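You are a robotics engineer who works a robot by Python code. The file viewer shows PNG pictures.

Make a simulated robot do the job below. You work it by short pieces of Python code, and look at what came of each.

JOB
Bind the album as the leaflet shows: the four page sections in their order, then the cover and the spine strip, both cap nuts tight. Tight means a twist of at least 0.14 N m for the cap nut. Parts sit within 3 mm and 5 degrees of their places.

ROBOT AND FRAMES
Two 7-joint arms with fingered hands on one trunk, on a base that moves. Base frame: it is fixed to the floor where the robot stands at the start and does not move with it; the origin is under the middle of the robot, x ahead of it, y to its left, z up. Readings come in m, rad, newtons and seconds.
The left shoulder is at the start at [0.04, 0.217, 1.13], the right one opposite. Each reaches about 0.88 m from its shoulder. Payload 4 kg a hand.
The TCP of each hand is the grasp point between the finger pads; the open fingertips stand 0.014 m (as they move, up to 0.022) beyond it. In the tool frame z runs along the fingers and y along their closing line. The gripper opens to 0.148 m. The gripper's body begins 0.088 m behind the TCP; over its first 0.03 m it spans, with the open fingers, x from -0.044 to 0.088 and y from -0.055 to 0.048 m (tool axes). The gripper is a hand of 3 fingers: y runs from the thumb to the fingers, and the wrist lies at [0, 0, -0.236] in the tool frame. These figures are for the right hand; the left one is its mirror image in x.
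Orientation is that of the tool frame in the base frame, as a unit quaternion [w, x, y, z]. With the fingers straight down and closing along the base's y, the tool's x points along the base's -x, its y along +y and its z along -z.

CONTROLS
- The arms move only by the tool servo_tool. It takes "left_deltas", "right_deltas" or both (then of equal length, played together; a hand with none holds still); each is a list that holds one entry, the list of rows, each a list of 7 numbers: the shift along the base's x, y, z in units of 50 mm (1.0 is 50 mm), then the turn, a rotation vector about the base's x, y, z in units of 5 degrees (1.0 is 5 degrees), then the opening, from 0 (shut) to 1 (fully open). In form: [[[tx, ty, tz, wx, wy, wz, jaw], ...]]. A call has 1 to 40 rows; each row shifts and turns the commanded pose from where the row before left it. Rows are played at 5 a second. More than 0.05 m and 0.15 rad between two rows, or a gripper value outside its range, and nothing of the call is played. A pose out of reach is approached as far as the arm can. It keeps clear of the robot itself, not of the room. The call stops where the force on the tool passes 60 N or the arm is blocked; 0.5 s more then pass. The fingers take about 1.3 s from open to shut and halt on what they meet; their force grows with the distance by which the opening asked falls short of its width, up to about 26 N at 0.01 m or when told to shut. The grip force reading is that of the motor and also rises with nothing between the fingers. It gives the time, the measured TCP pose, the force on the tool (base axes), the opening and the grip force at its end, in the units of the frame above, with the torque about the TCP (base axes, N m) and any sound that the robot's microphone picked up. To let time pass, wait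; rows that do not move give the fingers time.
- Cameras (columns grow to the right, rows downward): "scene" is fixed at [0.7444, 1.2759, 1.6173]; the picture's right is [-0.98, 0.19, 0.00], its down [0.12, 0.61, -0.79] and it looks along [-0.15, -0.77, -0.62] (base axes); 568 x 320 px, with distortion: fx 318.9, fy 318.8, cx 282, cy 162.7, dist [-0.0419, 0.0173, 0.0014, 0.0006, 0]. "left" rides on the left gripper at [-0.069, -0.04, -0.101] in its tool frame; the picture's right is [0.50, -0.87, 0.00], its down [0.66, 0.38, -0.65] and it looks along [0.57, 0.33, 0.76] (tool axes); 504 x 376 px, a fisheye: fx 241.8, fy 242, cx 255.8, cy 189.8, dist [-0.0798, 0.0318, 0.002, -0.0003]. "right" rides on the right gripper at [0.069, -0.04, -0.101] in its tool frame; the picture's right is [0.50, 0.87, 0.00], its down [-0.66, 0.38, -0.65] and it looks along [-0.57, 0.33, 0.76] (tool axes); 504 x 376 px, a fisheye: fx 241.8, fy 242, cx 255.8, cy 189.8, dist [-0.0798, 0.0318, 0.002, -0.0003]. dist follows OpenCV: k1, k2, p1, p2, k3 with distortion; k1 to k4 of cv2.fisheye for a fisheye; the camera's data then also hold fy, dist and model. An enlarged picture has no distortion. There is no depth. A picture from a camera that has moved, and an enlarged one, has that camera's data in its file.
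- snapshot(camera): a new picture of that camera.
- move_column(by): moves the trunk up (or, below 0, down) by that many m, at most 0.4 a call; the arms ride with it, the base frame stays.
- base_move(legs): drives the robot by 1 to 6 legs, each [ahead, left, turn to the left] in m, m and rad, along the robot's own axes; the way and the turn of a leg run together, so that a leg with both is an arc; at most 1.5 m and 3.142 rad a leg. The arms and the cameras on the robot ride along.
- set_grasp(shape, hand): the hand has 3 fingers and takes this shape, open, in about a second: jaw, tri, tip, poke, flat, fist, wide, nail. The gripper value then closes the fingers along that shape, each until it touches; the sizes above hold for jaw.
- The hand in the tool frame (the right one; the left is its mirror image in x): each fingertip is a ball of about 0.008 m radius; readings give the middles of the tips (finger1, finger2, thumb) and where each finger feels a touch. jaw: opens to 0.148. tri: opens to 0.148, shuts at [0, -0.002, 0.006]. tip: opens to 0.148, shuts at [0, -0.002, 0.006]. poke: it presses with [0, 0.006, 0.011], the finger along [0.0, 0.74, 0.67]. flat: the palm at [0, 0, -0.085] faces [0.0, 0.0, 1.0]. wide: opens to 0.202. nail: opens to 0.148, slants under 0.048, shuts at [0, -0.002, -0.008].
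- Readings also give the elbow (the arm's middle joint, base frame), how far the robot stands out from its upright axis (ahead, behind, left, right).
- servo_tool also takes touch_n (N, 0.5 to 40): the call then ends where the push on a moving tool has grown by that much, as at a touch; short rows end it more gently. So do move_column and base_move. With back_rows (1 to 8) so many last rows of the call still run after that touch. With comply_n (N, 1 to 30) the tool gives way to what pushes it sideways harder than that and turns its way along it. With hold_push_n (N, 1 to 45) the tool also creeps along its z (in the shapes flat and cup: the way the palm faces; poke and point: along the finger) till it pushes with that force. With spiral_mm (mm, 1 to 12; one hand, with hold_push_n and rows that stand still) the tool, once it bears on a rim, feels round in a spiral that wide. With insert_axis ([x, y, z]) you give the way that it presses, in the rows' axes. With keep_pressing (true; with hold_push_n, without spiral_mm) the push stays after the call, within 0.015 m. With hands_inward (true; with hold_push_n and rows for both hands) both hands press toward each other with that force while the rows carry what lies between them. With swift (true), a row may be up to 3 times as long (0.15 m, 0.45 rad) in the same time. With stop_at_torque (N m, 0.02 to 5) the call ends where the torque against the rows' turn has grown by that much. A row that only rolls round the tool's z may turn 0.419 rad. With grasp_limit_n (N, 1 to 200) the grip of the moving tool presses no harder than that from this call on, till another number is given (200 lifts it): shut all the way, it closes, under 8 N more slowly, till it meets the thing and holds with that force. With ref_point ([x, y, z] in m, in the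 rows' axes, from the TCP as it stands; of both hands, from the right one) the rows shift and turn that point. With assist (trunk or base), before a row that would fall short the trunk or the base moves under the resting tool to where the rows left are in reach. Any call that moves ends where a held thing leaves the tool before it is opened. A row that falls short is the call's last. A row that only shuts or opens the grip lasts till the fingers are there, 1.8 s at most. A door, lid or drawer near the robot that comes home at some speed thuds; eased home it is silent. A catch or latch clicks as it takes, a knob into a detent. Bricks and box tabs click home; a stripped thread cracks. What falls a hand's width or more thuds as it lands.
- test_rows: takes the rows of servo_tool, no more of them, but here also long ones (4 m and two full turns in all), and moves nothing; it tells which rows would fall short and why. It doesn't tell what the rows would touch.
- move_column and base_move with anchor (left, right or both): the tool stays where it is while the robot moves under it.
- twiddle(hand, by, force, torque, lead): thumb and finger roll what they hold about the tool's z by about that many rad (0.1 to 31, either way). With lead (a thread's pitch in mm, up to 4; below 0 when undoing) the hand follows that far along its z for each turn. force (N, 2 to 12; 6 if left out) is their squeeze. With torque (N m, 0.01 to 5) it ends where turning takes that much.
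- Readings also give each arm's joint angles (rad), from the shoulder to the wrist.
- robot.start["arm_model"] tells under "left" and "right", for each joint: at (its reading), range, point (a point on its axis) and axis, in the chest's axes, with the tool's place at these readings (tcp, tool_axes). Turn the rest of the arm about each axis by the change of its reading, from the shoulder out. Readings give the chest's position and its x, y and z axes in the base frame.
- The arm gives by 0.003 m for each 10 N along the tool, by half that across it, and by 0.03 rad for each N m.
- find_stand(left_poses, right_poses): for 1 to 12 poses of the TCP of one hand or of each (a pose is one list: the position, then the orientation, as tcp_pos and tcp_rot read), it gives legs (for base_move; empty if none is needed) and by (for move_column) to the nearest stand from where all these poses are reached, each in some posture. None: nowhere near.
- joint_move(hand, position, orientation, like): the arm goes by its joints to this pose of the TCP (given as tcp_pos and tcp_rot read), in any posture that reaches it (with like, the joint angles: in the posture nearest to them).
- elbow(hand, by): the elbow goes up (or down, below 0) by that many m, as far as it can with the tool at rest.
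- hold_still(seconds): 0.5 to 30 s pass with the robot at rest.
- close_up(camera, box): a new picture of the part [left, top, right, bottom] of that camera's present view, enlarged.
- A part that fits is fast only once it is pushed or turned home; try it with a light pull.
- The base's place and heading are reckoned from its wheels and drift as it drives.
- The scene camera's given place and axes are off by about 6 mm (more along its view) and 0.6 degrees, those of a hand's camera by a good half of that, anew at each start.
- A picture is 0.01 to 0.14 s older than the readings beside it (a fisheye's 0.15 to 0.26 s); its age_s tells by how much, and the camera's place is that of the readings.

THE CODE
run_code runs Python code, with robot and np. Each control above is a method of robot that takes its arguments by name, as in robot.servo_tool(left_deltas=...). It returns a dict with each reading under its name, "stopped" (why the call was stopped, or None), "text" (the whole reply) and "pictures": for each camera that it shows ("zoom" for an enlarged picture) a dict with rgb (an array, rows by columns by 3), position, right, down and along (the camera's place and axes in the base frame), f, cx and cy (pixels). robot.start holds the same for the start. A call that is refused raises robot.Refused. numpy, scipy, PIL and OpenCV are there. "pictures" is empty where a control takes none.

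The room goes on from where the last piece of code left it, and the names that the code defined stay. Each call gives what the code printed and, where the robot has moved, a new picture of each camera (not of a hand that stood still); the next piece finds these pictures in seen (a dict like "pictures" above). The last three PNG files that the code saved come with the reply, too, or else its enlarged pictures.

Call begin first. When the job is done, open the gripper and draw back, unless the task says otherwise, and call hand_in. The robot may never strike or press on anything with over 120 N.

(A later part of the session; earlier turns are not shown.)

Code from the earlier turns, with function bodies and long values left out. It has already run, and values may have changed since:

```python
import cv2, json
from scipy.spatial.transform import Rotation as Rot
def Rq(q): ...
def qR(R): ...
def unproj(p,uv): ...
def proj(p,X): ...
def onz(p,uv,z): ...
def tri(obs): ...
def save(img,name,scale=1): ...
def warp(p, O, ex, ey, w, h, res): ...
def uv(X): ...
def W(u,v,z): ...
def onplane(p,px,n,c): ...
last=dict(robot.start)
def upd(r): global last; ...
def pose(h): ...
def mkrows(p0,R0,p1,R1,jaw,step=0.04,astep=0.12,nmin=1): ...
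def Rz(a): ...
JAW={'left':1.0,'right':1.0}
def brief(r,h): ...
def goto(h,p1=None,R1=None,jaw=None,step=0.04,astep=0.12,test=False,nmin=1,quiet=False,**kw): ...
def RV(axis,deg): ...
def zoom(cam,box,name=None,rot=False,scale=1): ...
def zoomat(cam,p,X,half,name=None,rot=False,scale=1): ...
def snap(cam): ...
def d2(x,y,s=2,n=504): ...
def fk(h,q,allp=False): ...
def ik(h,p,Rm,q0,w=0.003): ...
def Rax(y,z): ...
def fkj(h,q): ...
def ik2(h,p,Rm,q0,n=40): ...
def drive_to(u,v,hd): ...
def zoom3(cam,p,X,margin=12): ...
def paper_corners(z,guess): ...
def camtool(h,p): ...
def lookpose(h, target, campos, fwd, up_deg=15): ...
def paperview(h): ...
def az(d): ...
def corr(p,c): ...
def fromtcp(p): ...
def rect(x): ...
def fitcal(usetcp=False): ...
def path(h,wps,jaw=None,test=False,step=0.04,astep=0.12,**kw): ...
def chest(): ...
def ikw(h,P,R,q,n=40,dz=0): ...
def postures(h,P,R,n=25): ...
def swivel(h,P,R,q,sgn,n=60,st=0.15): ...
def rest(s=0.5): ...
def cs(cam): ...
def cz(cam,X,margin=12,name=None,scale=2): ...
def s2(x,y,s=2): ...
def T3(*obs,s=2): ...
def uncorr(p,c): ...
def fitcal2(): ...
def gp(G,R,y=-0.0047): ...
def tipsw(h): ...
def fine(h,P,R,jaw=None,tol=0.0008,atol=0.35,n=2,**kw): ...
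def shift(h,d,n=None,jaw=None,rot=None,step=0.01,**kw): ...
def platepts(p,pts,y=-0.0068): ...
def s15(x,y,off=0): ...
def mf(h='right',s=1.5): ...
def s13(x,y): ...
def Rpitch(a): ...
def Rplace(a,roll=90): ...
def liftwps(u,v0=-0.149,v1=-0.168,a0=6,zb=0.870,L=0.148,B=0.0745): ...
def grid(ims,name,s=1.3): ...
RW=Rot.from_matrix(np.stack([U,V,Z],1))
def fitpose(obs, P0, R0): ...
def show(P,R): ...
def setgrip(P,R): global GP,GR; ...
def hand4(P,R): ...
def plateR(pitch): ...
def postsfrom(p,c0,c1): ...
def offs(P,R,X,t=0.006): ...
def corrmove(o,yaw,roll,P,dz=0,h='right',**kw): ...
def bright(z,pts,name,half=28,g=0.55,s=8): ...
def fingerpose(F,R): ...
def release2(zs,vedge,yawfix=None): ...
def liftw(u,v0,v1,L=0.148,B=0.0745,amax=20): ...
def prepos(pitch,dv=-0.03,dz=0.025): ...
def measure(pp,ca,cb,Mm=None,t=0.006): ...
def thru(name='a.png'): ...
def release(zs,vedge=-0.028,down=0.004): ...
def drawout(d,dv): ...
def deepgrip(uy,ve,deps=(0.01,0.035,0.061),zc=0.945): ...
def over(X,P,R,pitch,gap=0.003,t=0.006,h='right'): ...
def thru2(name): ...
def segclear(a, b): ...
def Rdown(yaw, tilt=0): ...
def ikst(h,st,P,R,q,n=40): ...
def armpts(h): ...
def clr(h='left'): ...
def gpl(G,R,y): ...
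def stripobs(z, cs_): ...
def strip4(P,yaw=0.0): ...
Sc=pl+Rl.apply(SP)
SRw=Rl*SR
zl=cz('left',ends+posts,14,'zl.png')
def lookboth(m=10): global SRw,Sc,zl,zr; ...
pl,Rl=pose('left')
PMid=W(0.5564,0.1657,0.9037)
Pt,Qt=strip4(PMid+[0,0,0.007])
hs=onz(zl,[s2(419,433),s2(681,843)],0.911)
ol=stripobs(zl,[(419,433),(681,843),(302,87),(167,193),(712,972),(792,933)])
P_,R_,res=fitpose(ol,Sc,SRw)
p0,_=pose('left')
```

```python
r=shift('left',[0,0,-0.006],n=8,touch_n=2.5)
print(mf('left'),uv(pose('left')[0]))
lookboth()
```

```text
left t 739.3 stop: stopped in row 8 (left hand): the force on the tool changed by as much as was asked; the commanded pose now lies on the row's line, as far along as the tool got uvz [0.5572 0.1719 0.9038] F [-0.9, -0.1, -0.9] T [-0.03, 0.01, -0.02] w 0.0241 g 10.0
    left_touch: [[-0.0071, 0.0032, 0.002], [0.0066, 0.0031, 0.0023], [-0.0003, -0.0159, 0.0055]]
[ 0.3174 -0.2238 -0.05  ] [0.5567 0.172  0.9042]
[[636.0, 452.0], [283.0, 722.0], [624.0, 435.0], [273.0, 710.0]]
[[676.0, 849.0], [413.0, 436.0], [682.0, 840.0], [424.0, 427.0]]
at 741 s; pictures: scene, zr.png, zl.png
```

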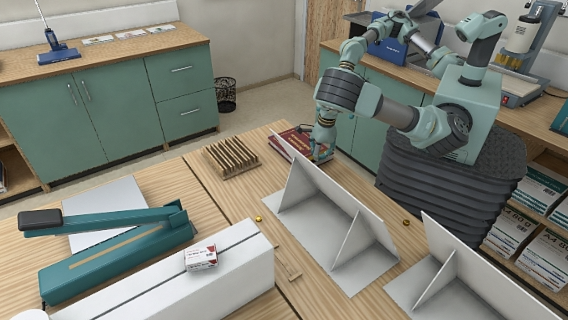

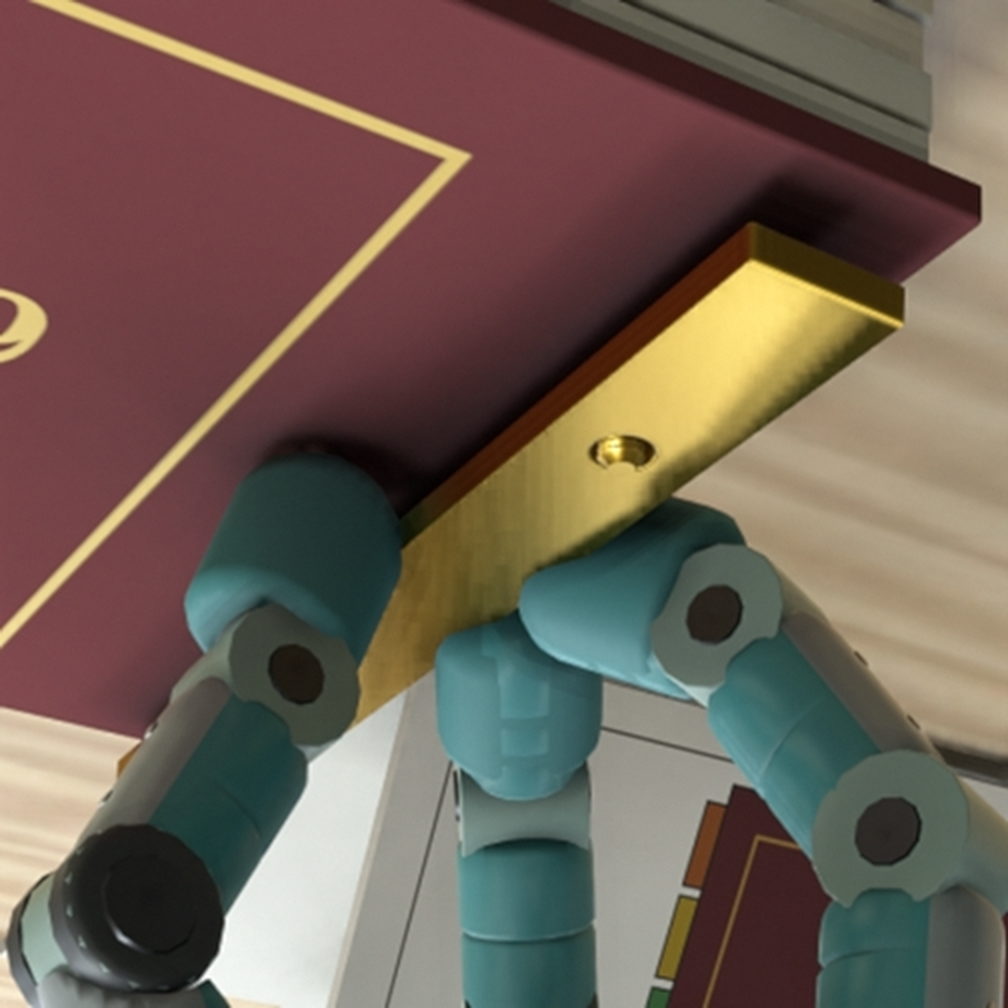

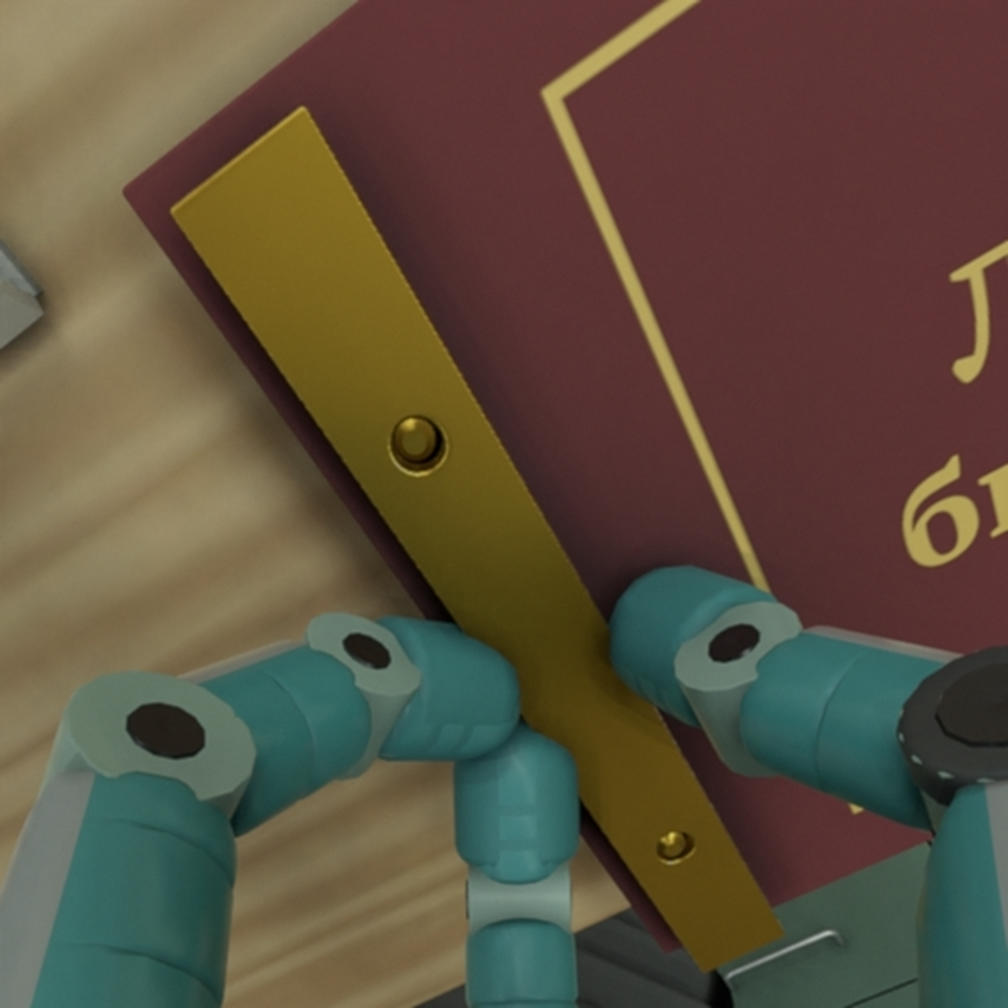

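```python
rows=[[0,0,0,0,0,0,0.15],[0,0,0.0005/0.05,0,0,0,0.17],[0,0,0.001/0.05,0,0,0,0.19],[0,0,0.001/0.05,0,0,0,0.21],[0,0,0.001/0.05,0,0,0,0.23],[0,0,0,0,0,0,0.23],[0,0,0,0,0,0,0.23]]
JAW['left']=0.23
r=upd(robot.servo_tool(left_deltas=[rows])); brief(r,'left'); print(r['left_fingertips'],r.get('left_touch'),[l for l in r['text'].split('\n') if 'sound' in l])
lookboth()
```

```text
left t 742.9 stop: None uvz [0.5562 0.1733 0.909 ] F [-0.1, 0.8, 4.5] T [-0.03, 0.1, -0.01] w 0.0346 g 0.0
[[-0.0213, 0.012, 0.0066], [0.0241, 0.0136, 0.0064], [0.0001, -0.0246, 0.0056]] [None, [0.0242, 0.0096, 0.0149], None] []
[[624.0, 407.0], [269.0, 678.0], [626.0, 437.0], [269.0, 702.0]]
[[674.0, 822.0], [417.0, 411.0], [680.0, 837.0], [421.0, 422.0]]
at 743 s; pictures: scene, left, zr.png, zl.png
```

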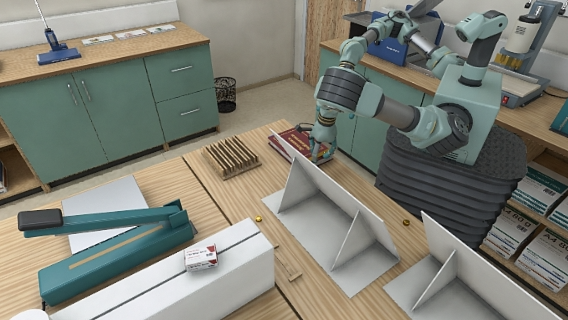

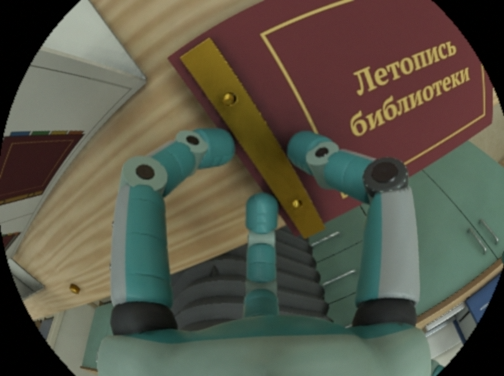

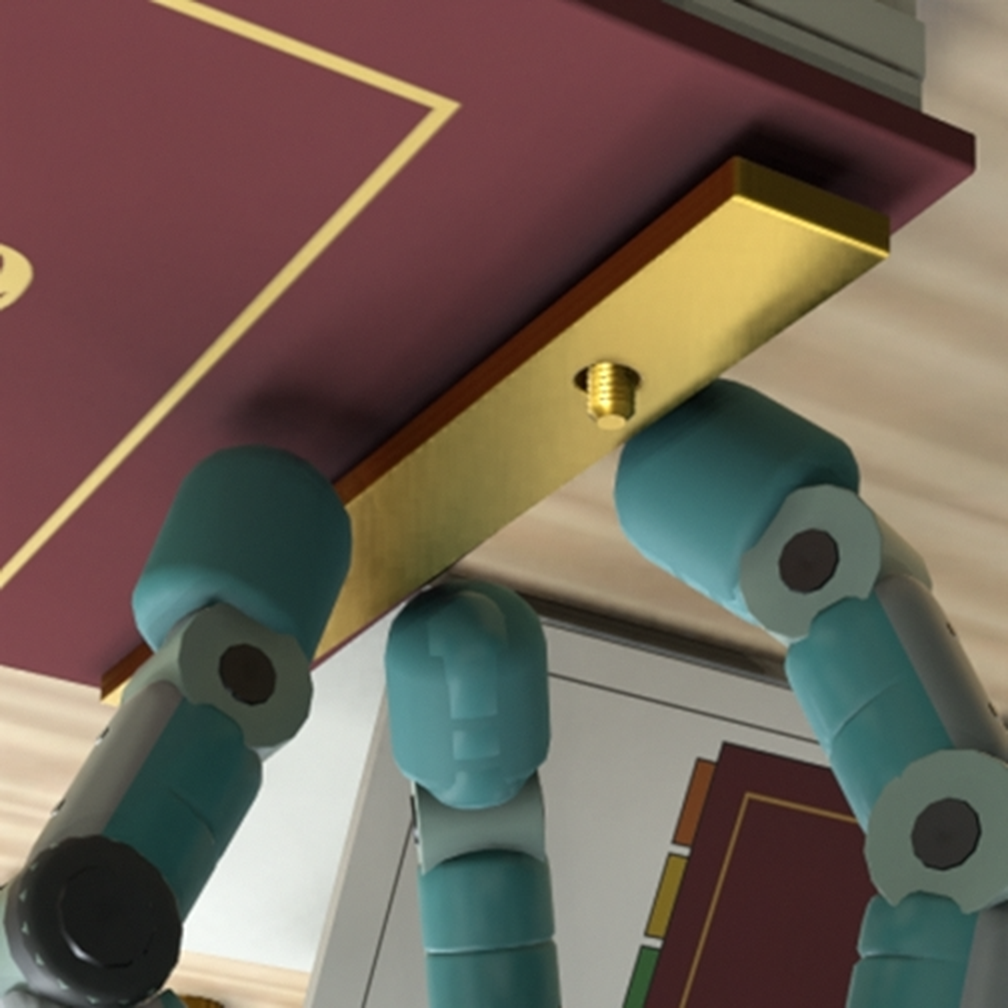

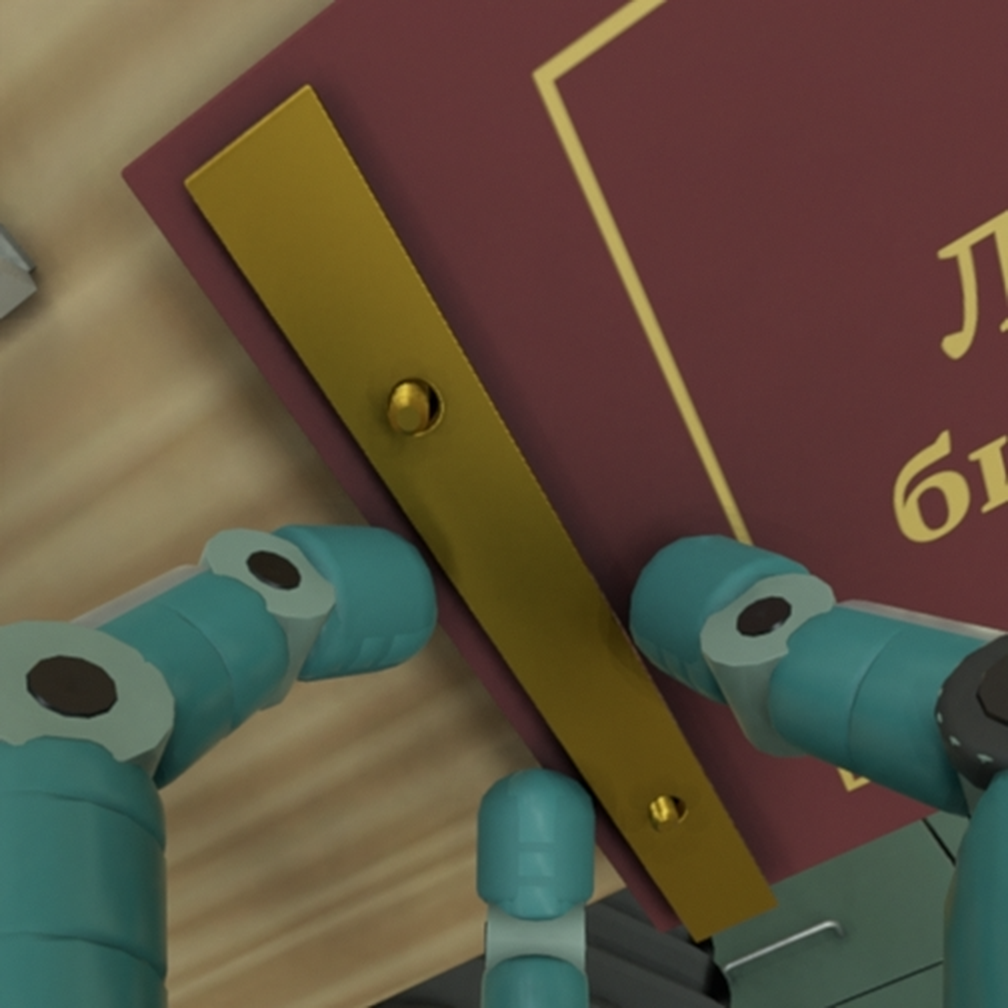

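```python
r=shift('left',[0,0,0.03],n=4)
rest()
Sc=W(0.5564,0.1657,0.897)
ends=[Sc+W(x,0,0) for x in (-0.08,0.08)]
zr=cz('right',ends,8,'zr.png'); zl=cz('left',ends,8,'zl.png')
```

```text
left t 744.3 stop: None uvz [0.5545 0.1729 0.9366] F [0.3, -0.5, -1.0] T [0.02, 0.01, 0.03] w 0.0341 g 0.0
at 745 s; pictures: scene, left, zr.png, zl.png
```

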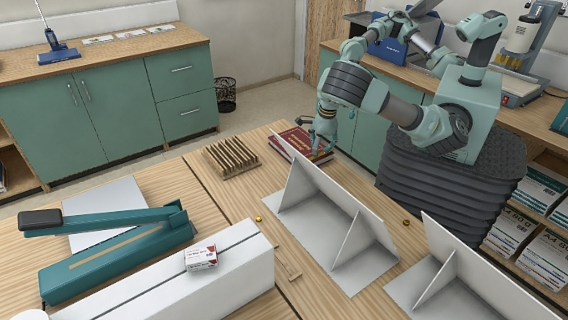

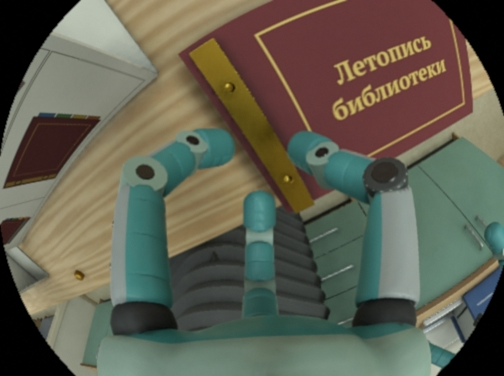

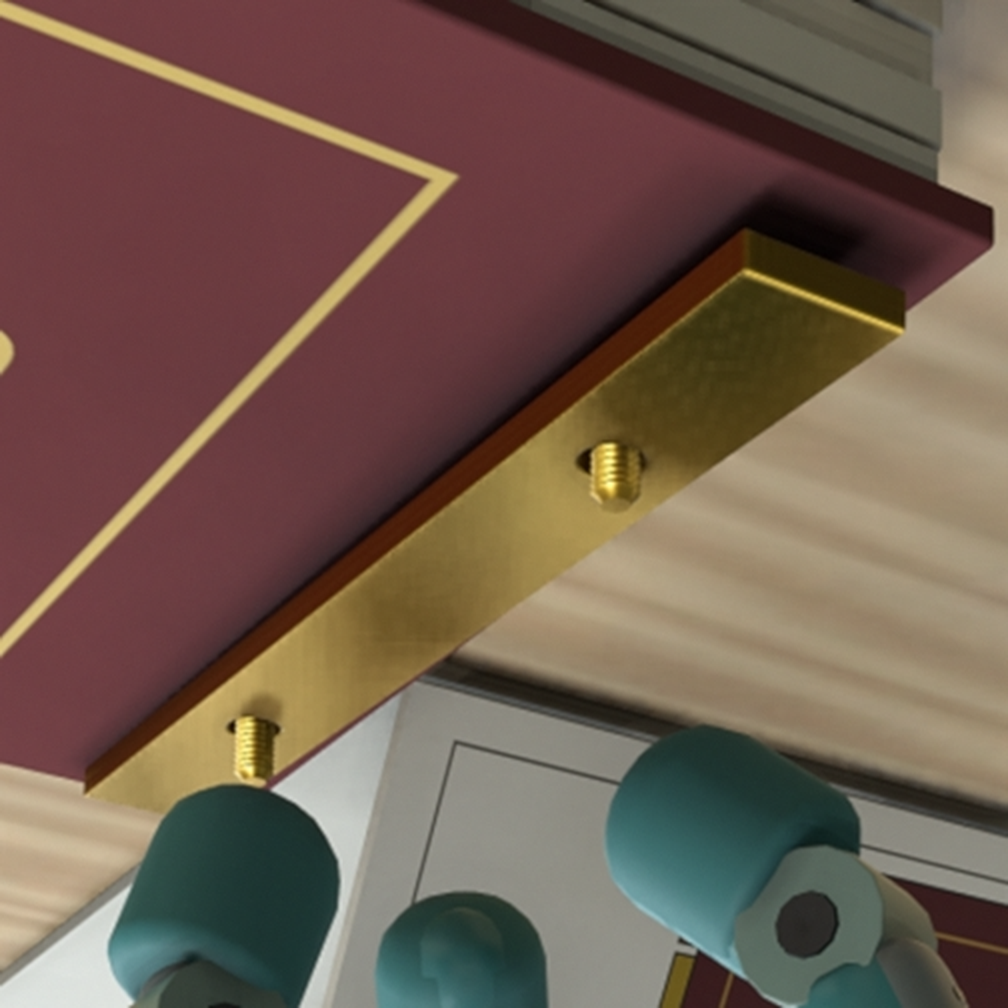

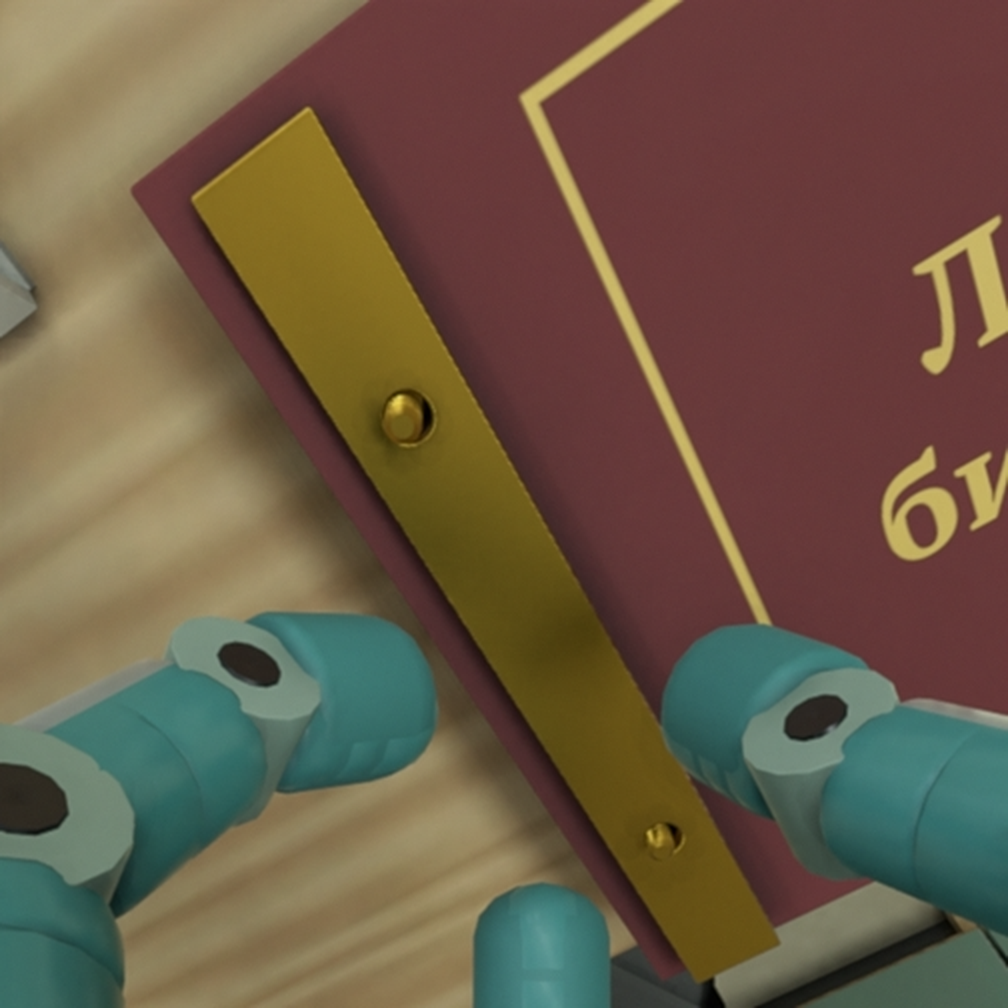

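```python
Rq=Rdown(90)
Pq=W(0.545,0.175,0.925)
path('left',[(Pq,Rq),(W(0.545,0.175,0.908),Rq),(W(0.545,0.182,0.908),Rq)],jaw=0.3,test=True)
goto('left',Pq,Rq,jaw=0.3,step=0.01,astep=0.05)
fine('left',W(0.545,0.175,0.9085),Rq)
print(uv(tipsw('left')), mf('left'))
zr=cz('right',ends,8,'zr.png'); zl=cz('left',ends,8,'zl.png')
```

```text
Traceback (most recent call last):
  File "code126", line 3, in <module>
    path('left',[(Pq,Rq),(W(0.545,0.175,0.908),Rq),(W(0.545,0.182,0.908),Rq)],jaw=0.3,test=True)
    ~~~~^^^^^^^^^^^^^^^^^^^^^^^^^^^^^^^^^^^^^^^^^^^^^^^^^^^^^^^^^^^^^^^^^^^^^^^^^^^^^^^^^^^^^^^^
  File "code17", line 4, in path
    p,R=pose(h); rows=[]
        ~~~~^^^
  File "code4", line 18, in pose
    def pose(h): return np.array(last[h+'_tcp_pos'],float),Rq(last[h+'_tcp_rot'])
                                                           ~~^^^^^^^^^^^^^^^^^^^^
TypeError: 'scipy.spatial.transform._rotation.Rotation' object is not callable
at 745 s; pictures: none, as the robot has not moved
```

```python
def Rq(q): return Rot.from_quat([q[1],q[2],q[3],q[0]])
print(pose('left')[1].as_matrix().round(3), last['left_tcp_rot'])
Q90=Rdown(90)
Pq=W(0.545,0.175,0.925)
path('left',[(Pq,Q90),(W(0.545,0.175,0.908),Q90),(W(0.545,0.182,0.908),Q90)],jaw=0.3,test=True)
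print(np.degrees((Q90*pose('left')[1].inv()).magnitude()))
```

```text
[[-0.918 -0.388  0.082]
 [-0.394  0.914 -0.091]
 [-0.039 -0.116 -0.992]] [0.031, -0.2, 0.978, -0.053]
3 every row is in reach
left fingertips at the last pose, as now bent (base frame): [[0.445, 0.403, 0.902], [0.404, 0.386, 0.902], [0.439, 0.36, 0.902]]
7.041915938365591
at 745 s; pictures: scene
```

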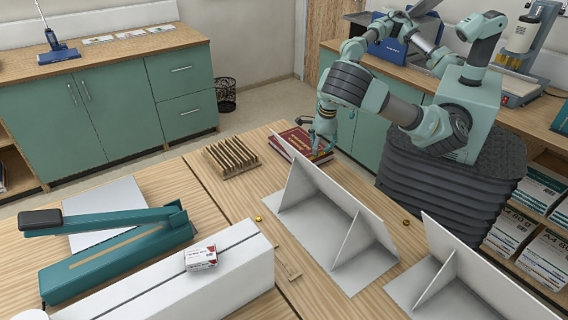

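```python
goto('left',Pq,Q90,jaw=0.3,step=0.01,astep=0.05)
fine('left',W(0.545,0.175,0.9085),Q90)
print([uv(t) for t in tipsw('left')], mf('left'))
zr=cz('right',ends,8,'zr.png'); zl=cz('left',ends,8,'zl.png')
```

```text
left t 746.1 stop: None uvz [0.5454 0.1757 0.9258] F [-0.1, 0.7, -0.3] T [0.01, 0.01, 0.01] w 0.0434 g 0.1
left at [0.5447 0.1741 0.9088] err mm [-0.3 -0.9  0.3] deg [0.2  0.43 0.02] F [0.4, 1.0, 0.6]
[array([0.5703, 0.19  , 0.9023]), array([0.5186, 0.1891, 0.9026]), array([0.5434, 0.1439, 0.9029])] [ 0.0643 -0.0277  0.07  ]
at 751 s; pictures: scene, left, zr.png, zl.png
```

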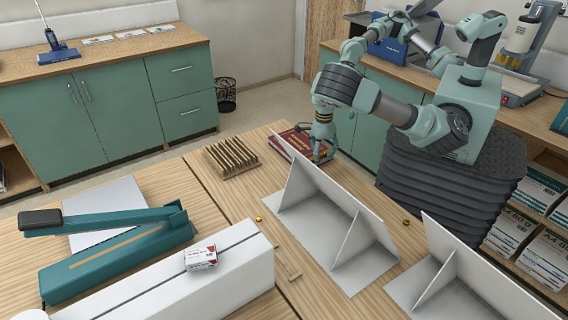

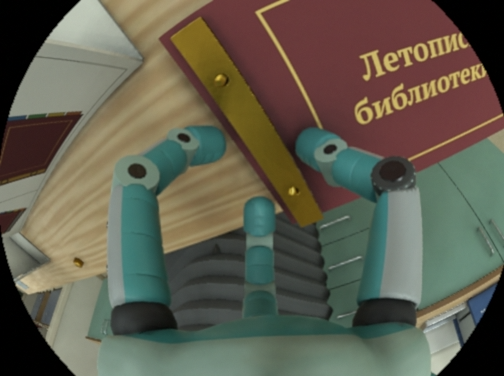

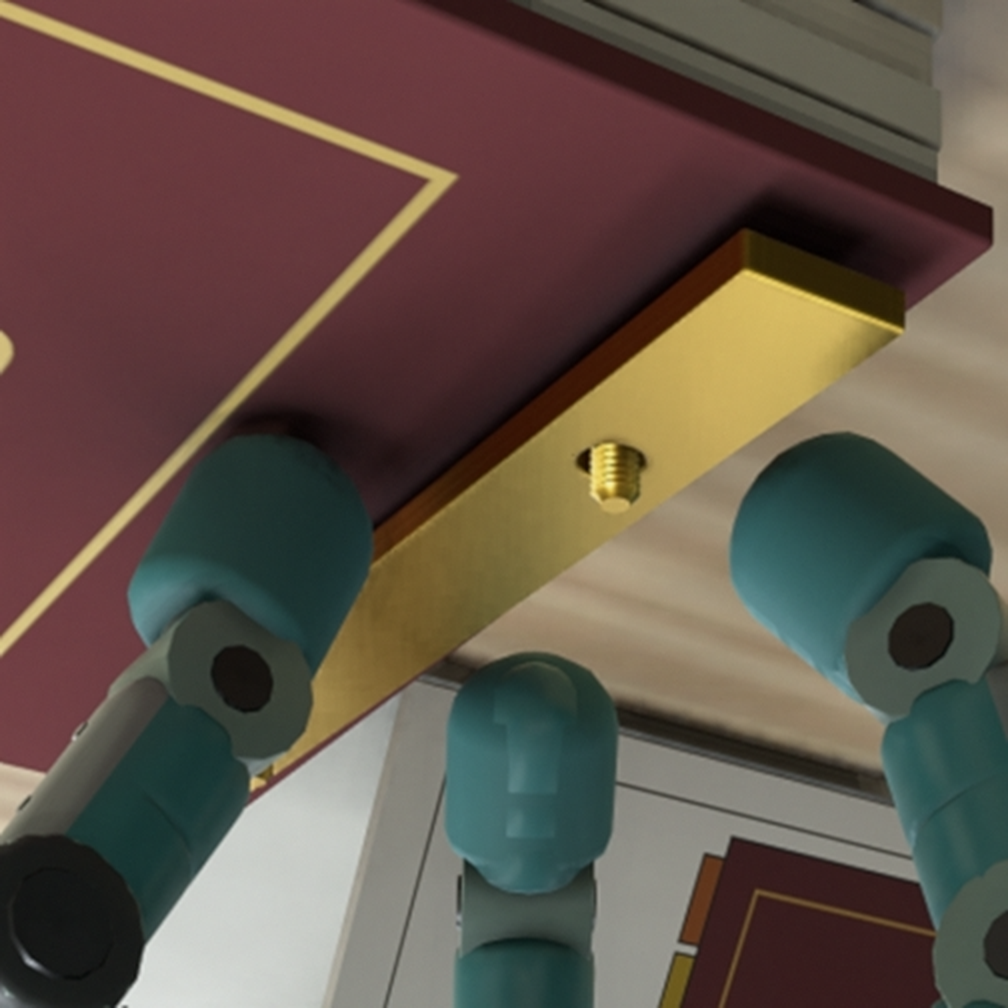

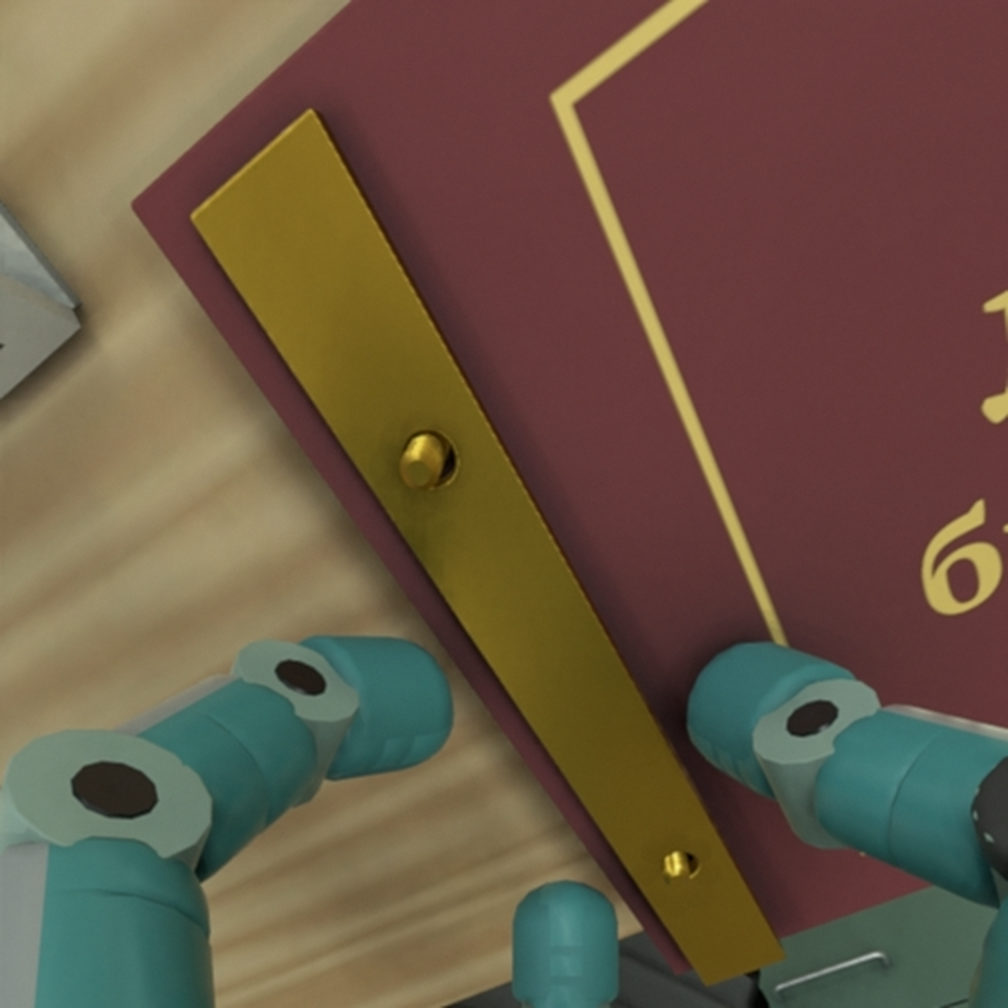

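```python
def crop_end():
    z=cz('right',ends,8); return z, cv2.GaussianBlur(z['rgb'][95:185,350:470].astype(float).mean(2),(0,0),1.2)
z0,c0=crop_end()
for i in range(8):
    r=shift('left',W(0,0.001,0),n=2); f=mf('left',0.8)
    z1,c1=crop_end()
    sh,resp=cv2.phaseCorrelate(c0,c1)
    d=np.abs(c1/c1.mean()-c0/c0.mean()).mean()
    print(i,uv(pose('left')[0]),f,np.round(sh,2),round(d,3),last.get('left_touch'))
    if d>0.09 or abs(f[1])>2.5: break
zr=cz('right',ends,8,'zr.png'); zl=cz('left',ends,8,'zl.png')
```

```text
left t 751.9 stop: None uvz [0.5457 0.1757 0.9083] F [0.7, 0.3, 0.3] T [0.04, 0.02, -0.03] w 0.0434 g 0.2
0 [0.5458 0.1759 0.9083] [ 0.0658  0.1023 -0.3   ] [-0.    0.13] 0.031 [None, [0.0242, 0.0096, 0.0149], None]
left t 753.6 stop: None uvz [0.5451 0.1769 0.9069] F [0.4, -0.2, -0.3] T [-0.01, -0.01, 0.0] w 0.0434 g 0.0
1 [0.5447 0.1777 0.9081] [-0.0232  0.2495 -0.15  ] [-0.02  0.11] 0.038 [None, [0.0242, 0.0096, 0.0149], None]
left t 755.1 stop: None uvz [0.5448 0.1772 0.908 ] F [-0.6, -0.2, 0.1] T [-0.02, 0.04, 0.01] w 0.0434 g 0.0
2 [0.5449 0.1774 0.9081] [-0.1763 -0.2072  0.27  ] [-0.16  0.22] 0.048 [None, [0.0242, 0.0096, 0.0149], None]
left t 756.5 stop: None uvz [0.5452 0.1791 0.907 ] F [0.7, -0.7, 0.4] T [0.0, -0.04, -0.02] w 0.0434 g 0.0
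3 [0.5453 0.1792 0.907 ] [-0.0469  0.1944  0.01  ] [-0.03  0.05] 0.05 [None, [0.0242, 0.0096, 0.0149], None]
left t 757.7 stop: None uvz [0.5453 0.1792 0.907 ] F [-0.3, -0.1, -0.1] T [-0.05, 0.0, 0.0] w 0.0435 g 0.1
4 [0.5453 0.1792 0.907 ] [-0.1075  0.079  -0.09  ] [0.06 0.04] 0.049 [None, [0.0242, 0.0096, 0.0149], None]
left t 759.2 stop: None uvz [0.5455 0.1822 0.9079] F [-0.7, -0.4, -0.1] T [0.01, 0.01, 0.04] w 0.0435 g 0.0
5 [0.5456 0.1823 0.9077] [-0.0222  0.0749  0.06  ] [ 0.33 -0.21] 0.526 [None, [0.0242, 0.0096, 0.0149], None]
at 760 s; pictures: scene, left, zr.png, zl.png
```

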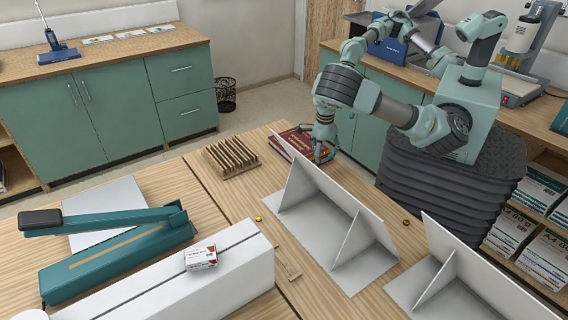

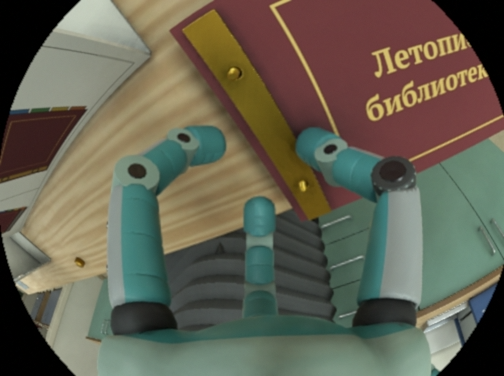

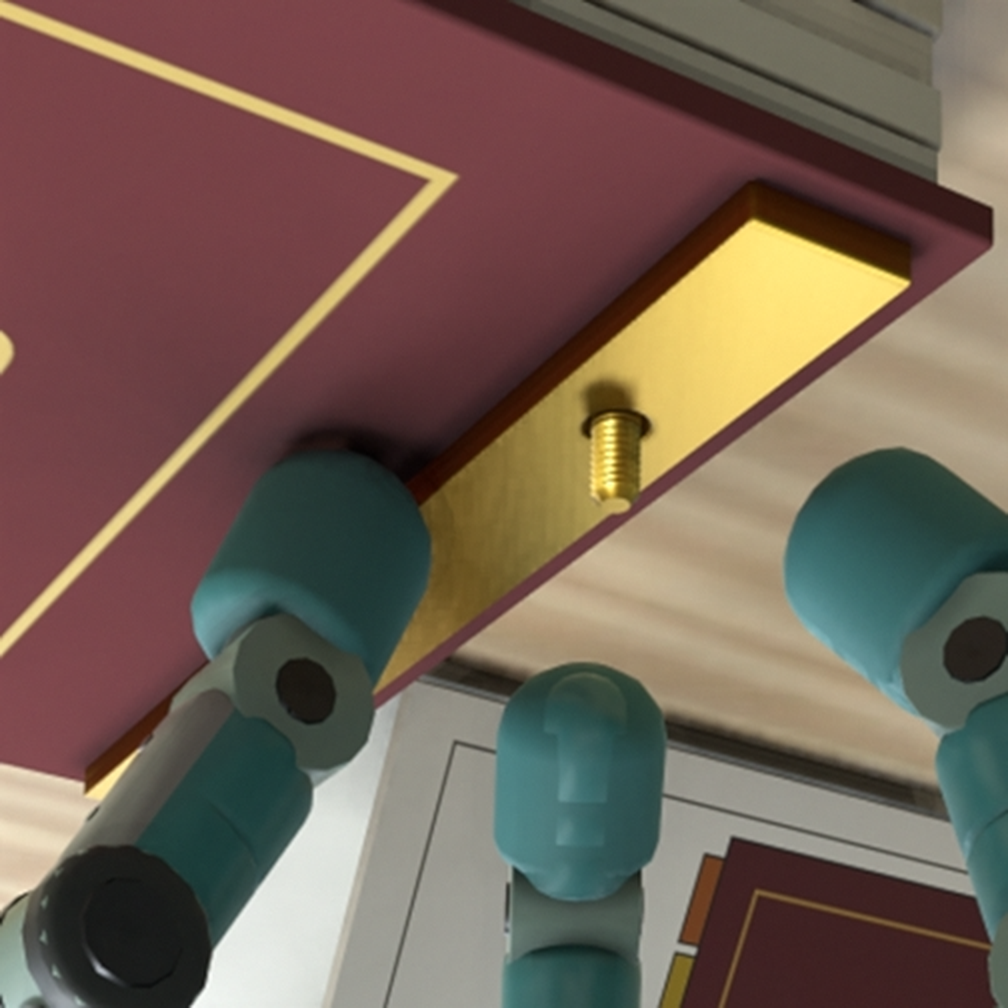

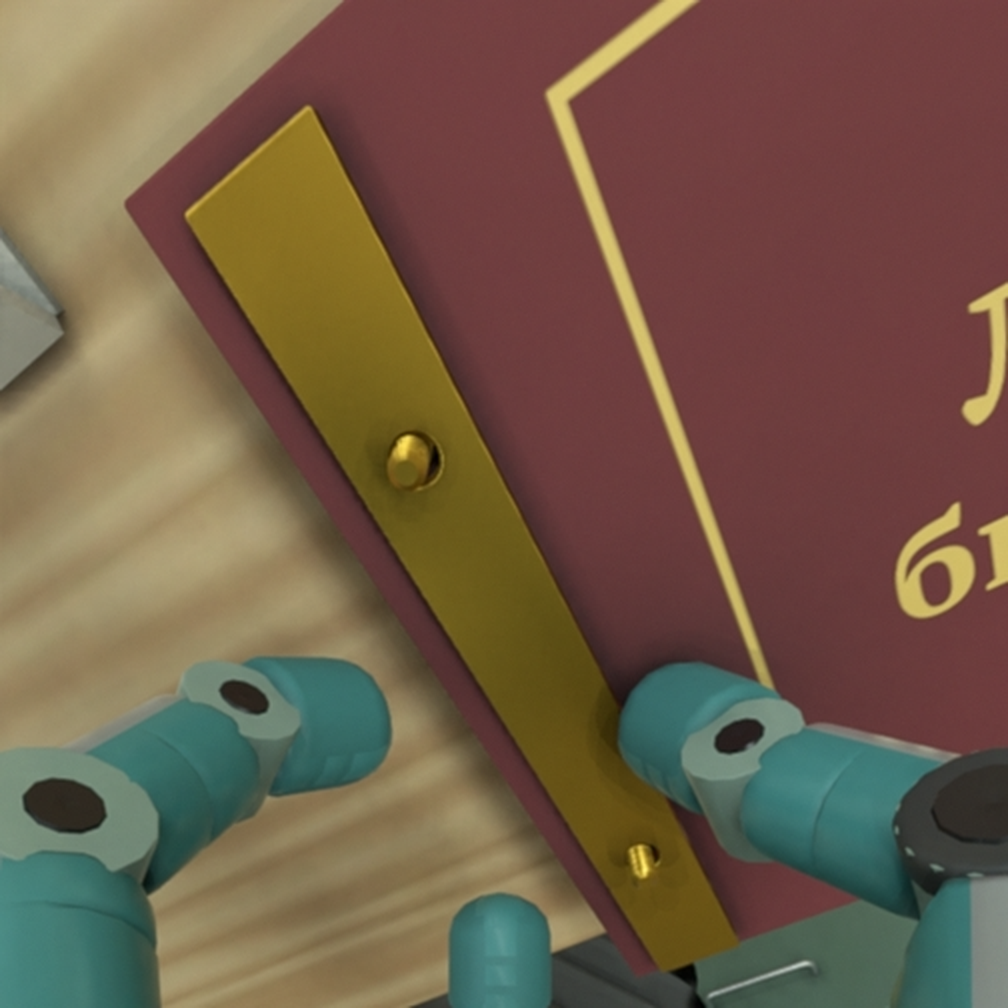

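```python
shift('left',W(0,-0.004,0.001),n=2); shift('left',[0,0,0.05],n=3); rest()
zr=cz('right',ends,8,'zr.png'); zl=cz('left',ends,8,'zl.png')
zf=cz('right',[W(0.59,0.165,0.89),W(0.64,0.165,0.90),W(0.59,0.165,0.905)],12,'zf.png')
```

```text
left t 760.8 stop: None uvz [0.5449 0.1778 0.9098] F [-0.3, 0.1, -0.4] T [-0.04, 0.0, 0.02] w 0.0435 g 0.2
left t 761.9 stop: None uvz [0.5463 0.1773 0.9601] F [-0.6, -0.8, 0.0] T [0.01, 0.0, -0.01] w 0.0435 g 0.1
at 762 s; pictures: scene, left, zr.png, zl.png, zf.png
```

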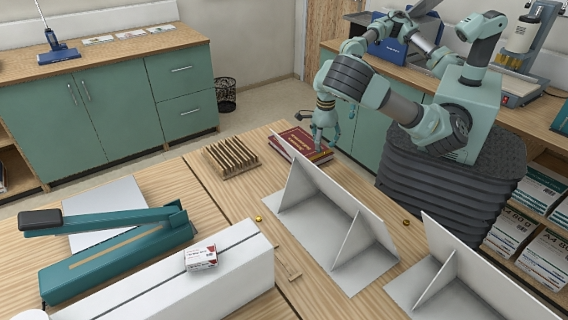

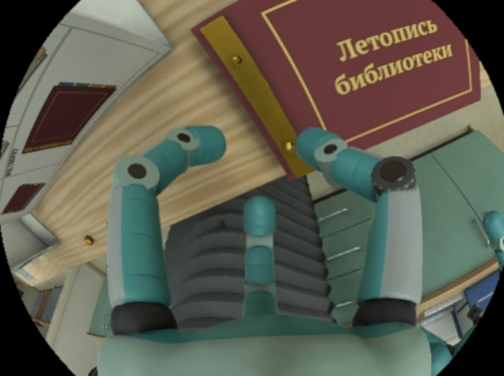

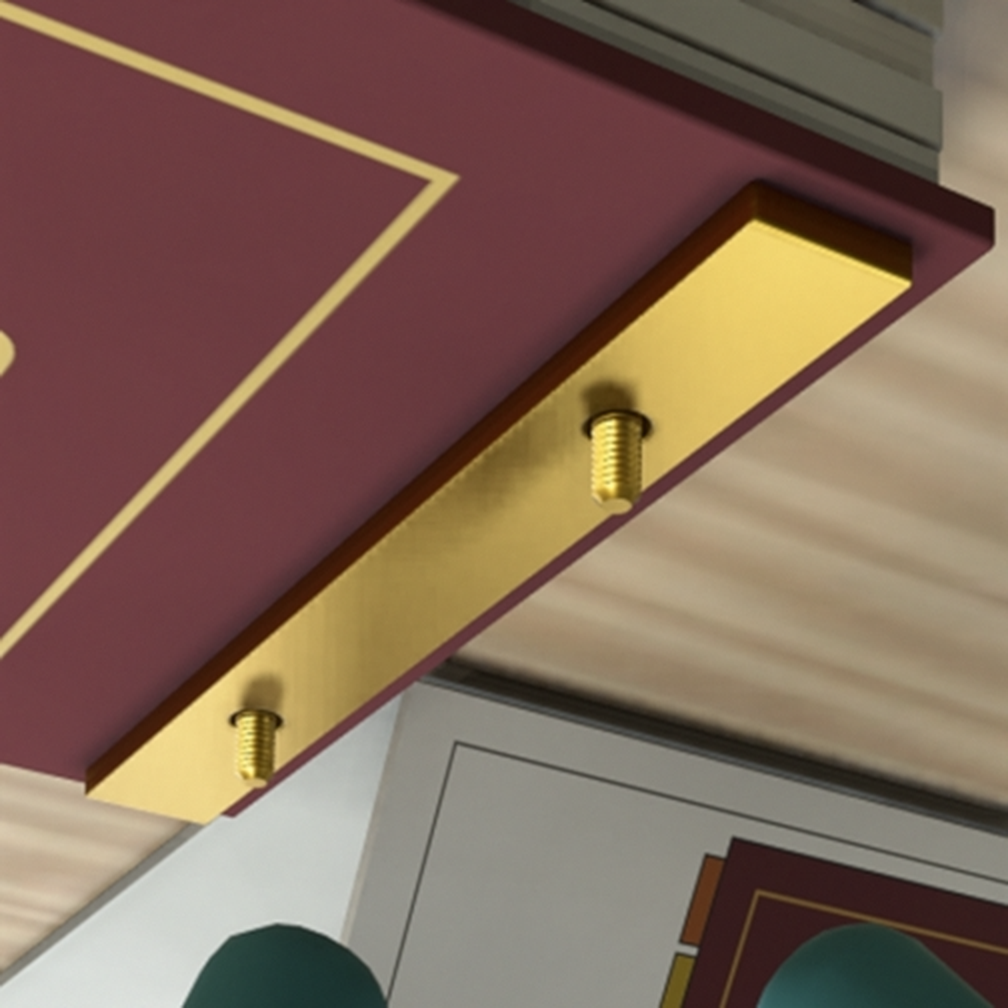

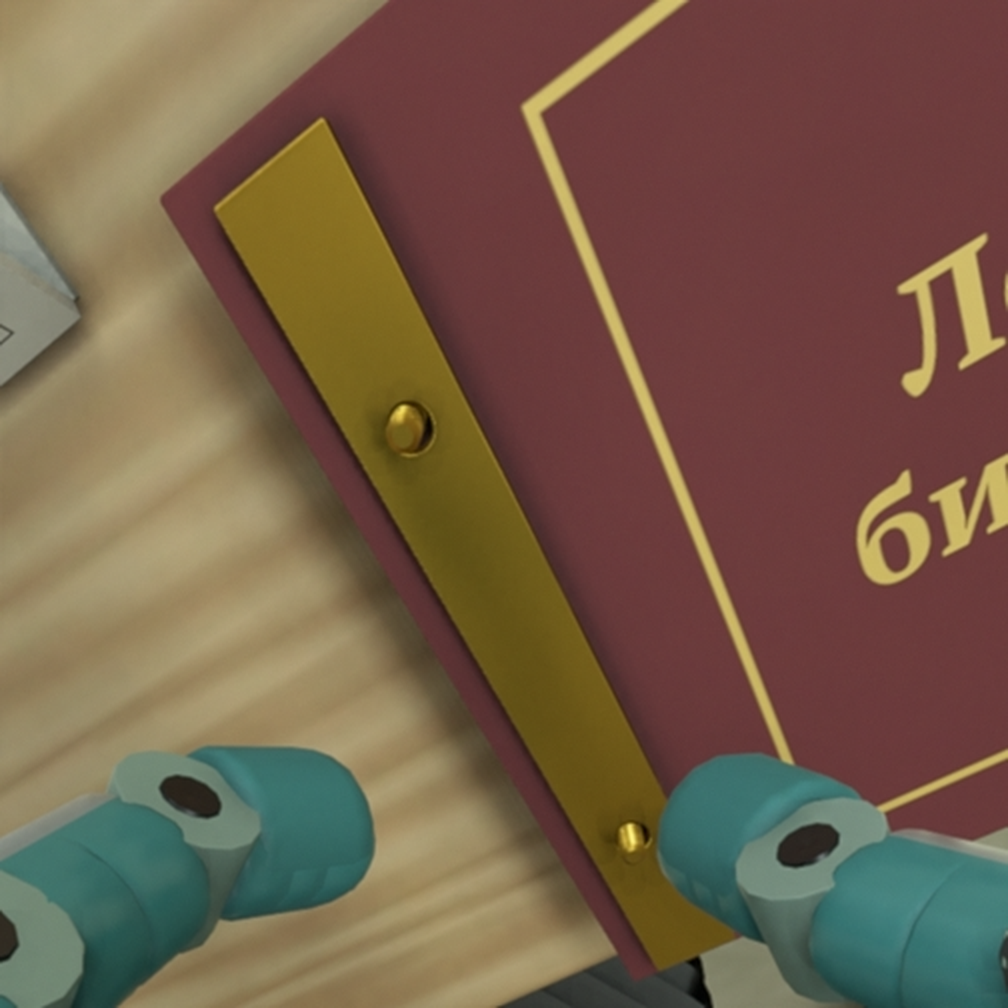

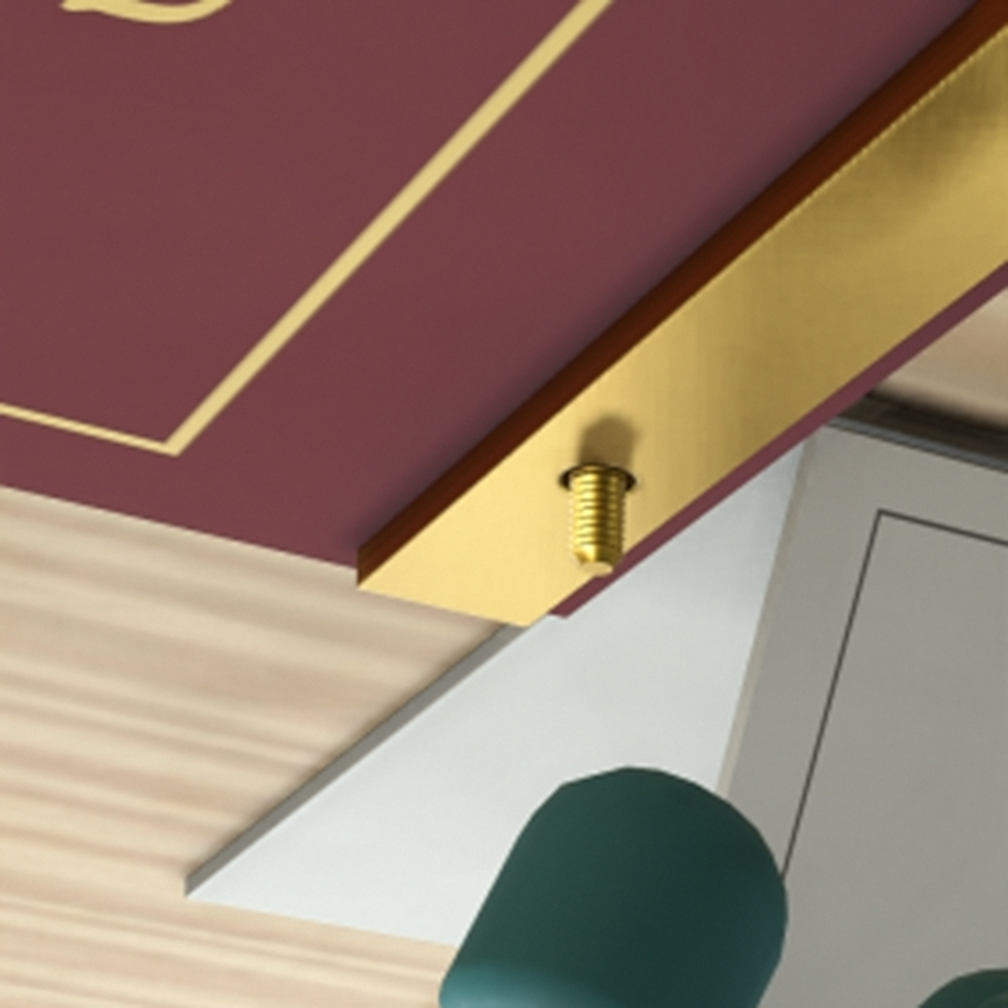

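```python
for zz in (0.9037,): print('posts by left',uv(onz(zl,[s2(402,437),s2(629,847)],zz)))
print(T3((zl,(402,437)),(zr,(256,782))),T3((zl,(629,847)),(zr,(617,506))))
r=upd(robot.move_column(by=0.19)); print(r['stopped'],r['chest position'],r['trunk travel left (down, up)'])
for shp in ('tip','nail'):
    r=upd(robot.set_grasp(shape=shp,hand='left')); JAW['left']=1.0
    print(shp,r['left_width'],r['left_fingertips'])
    for j in (0.3,0.21,0.14,0.07):
        r=upd(robot.servo_tool(left_deltas=[[[0,0,0,0,0,0,j]]*3])); JAW['left']=j
        print('  ',j,r['left_width'],r['left_fingertips'])
        if j==0.14:
            p=cs('right'); pl,_=pose('left'); cz('right',[pl+[0,0,0.03],pl-[0,0,0.02],pl+W(0,0.03,0),pl-W(0,0.03,0)],15,shp+'.png')
print(uv(pose('left')[0]))
```

```text
posts by left [[0.5955 0.1669 0.9037]
 [0.5188 0.1671 0.9037]]
(array([0.596 , 0.1659, 0.9055]), [0.0008, 0.0008]) (array([0.5192, 0.1667, 0.9041]), [0.0004, 0.0004])
None [-0.0077, 0.493, 1.3153] [-0.487, 0.019]
tip 0.1406 [[-0.0698, 0.0396, 0.0064], [0.0715, 0.0405, 0.0053], [0.0, -0.0817, 0.0066]]
   0.3 0.0435 [[-0.0255, 0.0154, 0.0055], [0.0263, 0.0145, 0.0058], [-0.0004, -0.0304, 0.0064]]
   0.21 0.03 [[-0.0203, 0.0124, 0.0056], [0.0194, 0.0125, 0.0061], [0.0004, -0.0231, 0.0055]]
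   0.14 0.0197 [[-0.0141, 0.0082, 0.0046], [0.0137, 0.0082, 0.0059], [0.0006, -0.0169, 0.006]]
   0.07 0.0092 [[-0.0098, 0.0059, 0.0063], [0.0117, 0.006, 0.0058], [0.0003, -0.0125, 0.006]]
nail 0.1409 [[-0.0687, 0.0397, 0.0073], [0.0697, 0.0392, 0.0074], [0.0008, -0.0778, 0.0068]]
   0.3 0.0469 [[-0.0266, 0.0156, -0.0087], [0.0266, 0.0147, -0.0077], [0.0006, -0.0302, -0.0078]]
   0.21 0.0299 [[-0.0198, 0.011, -0.0078], [0.0212, 0.012, -0.0081], [-0.0006, -0.0229, -0.0077]]
   0.14 0.0201 [[-0.0147, 0.0085, -0.0079], [0.0148, 0.0087, -0.0078], [0.0002, -0.0195, -0.0082]]
   0.07 0.0097 [[-0.0116, 0.0058, -0.0083], [0.0107, 0.0069, -0.0081], [-0.0001, -0.0131, -0.0075]]
[0.5473 0.1774 1.1482]
at 781 s; pictures: scene, right, left, tip.png, nail.png
```

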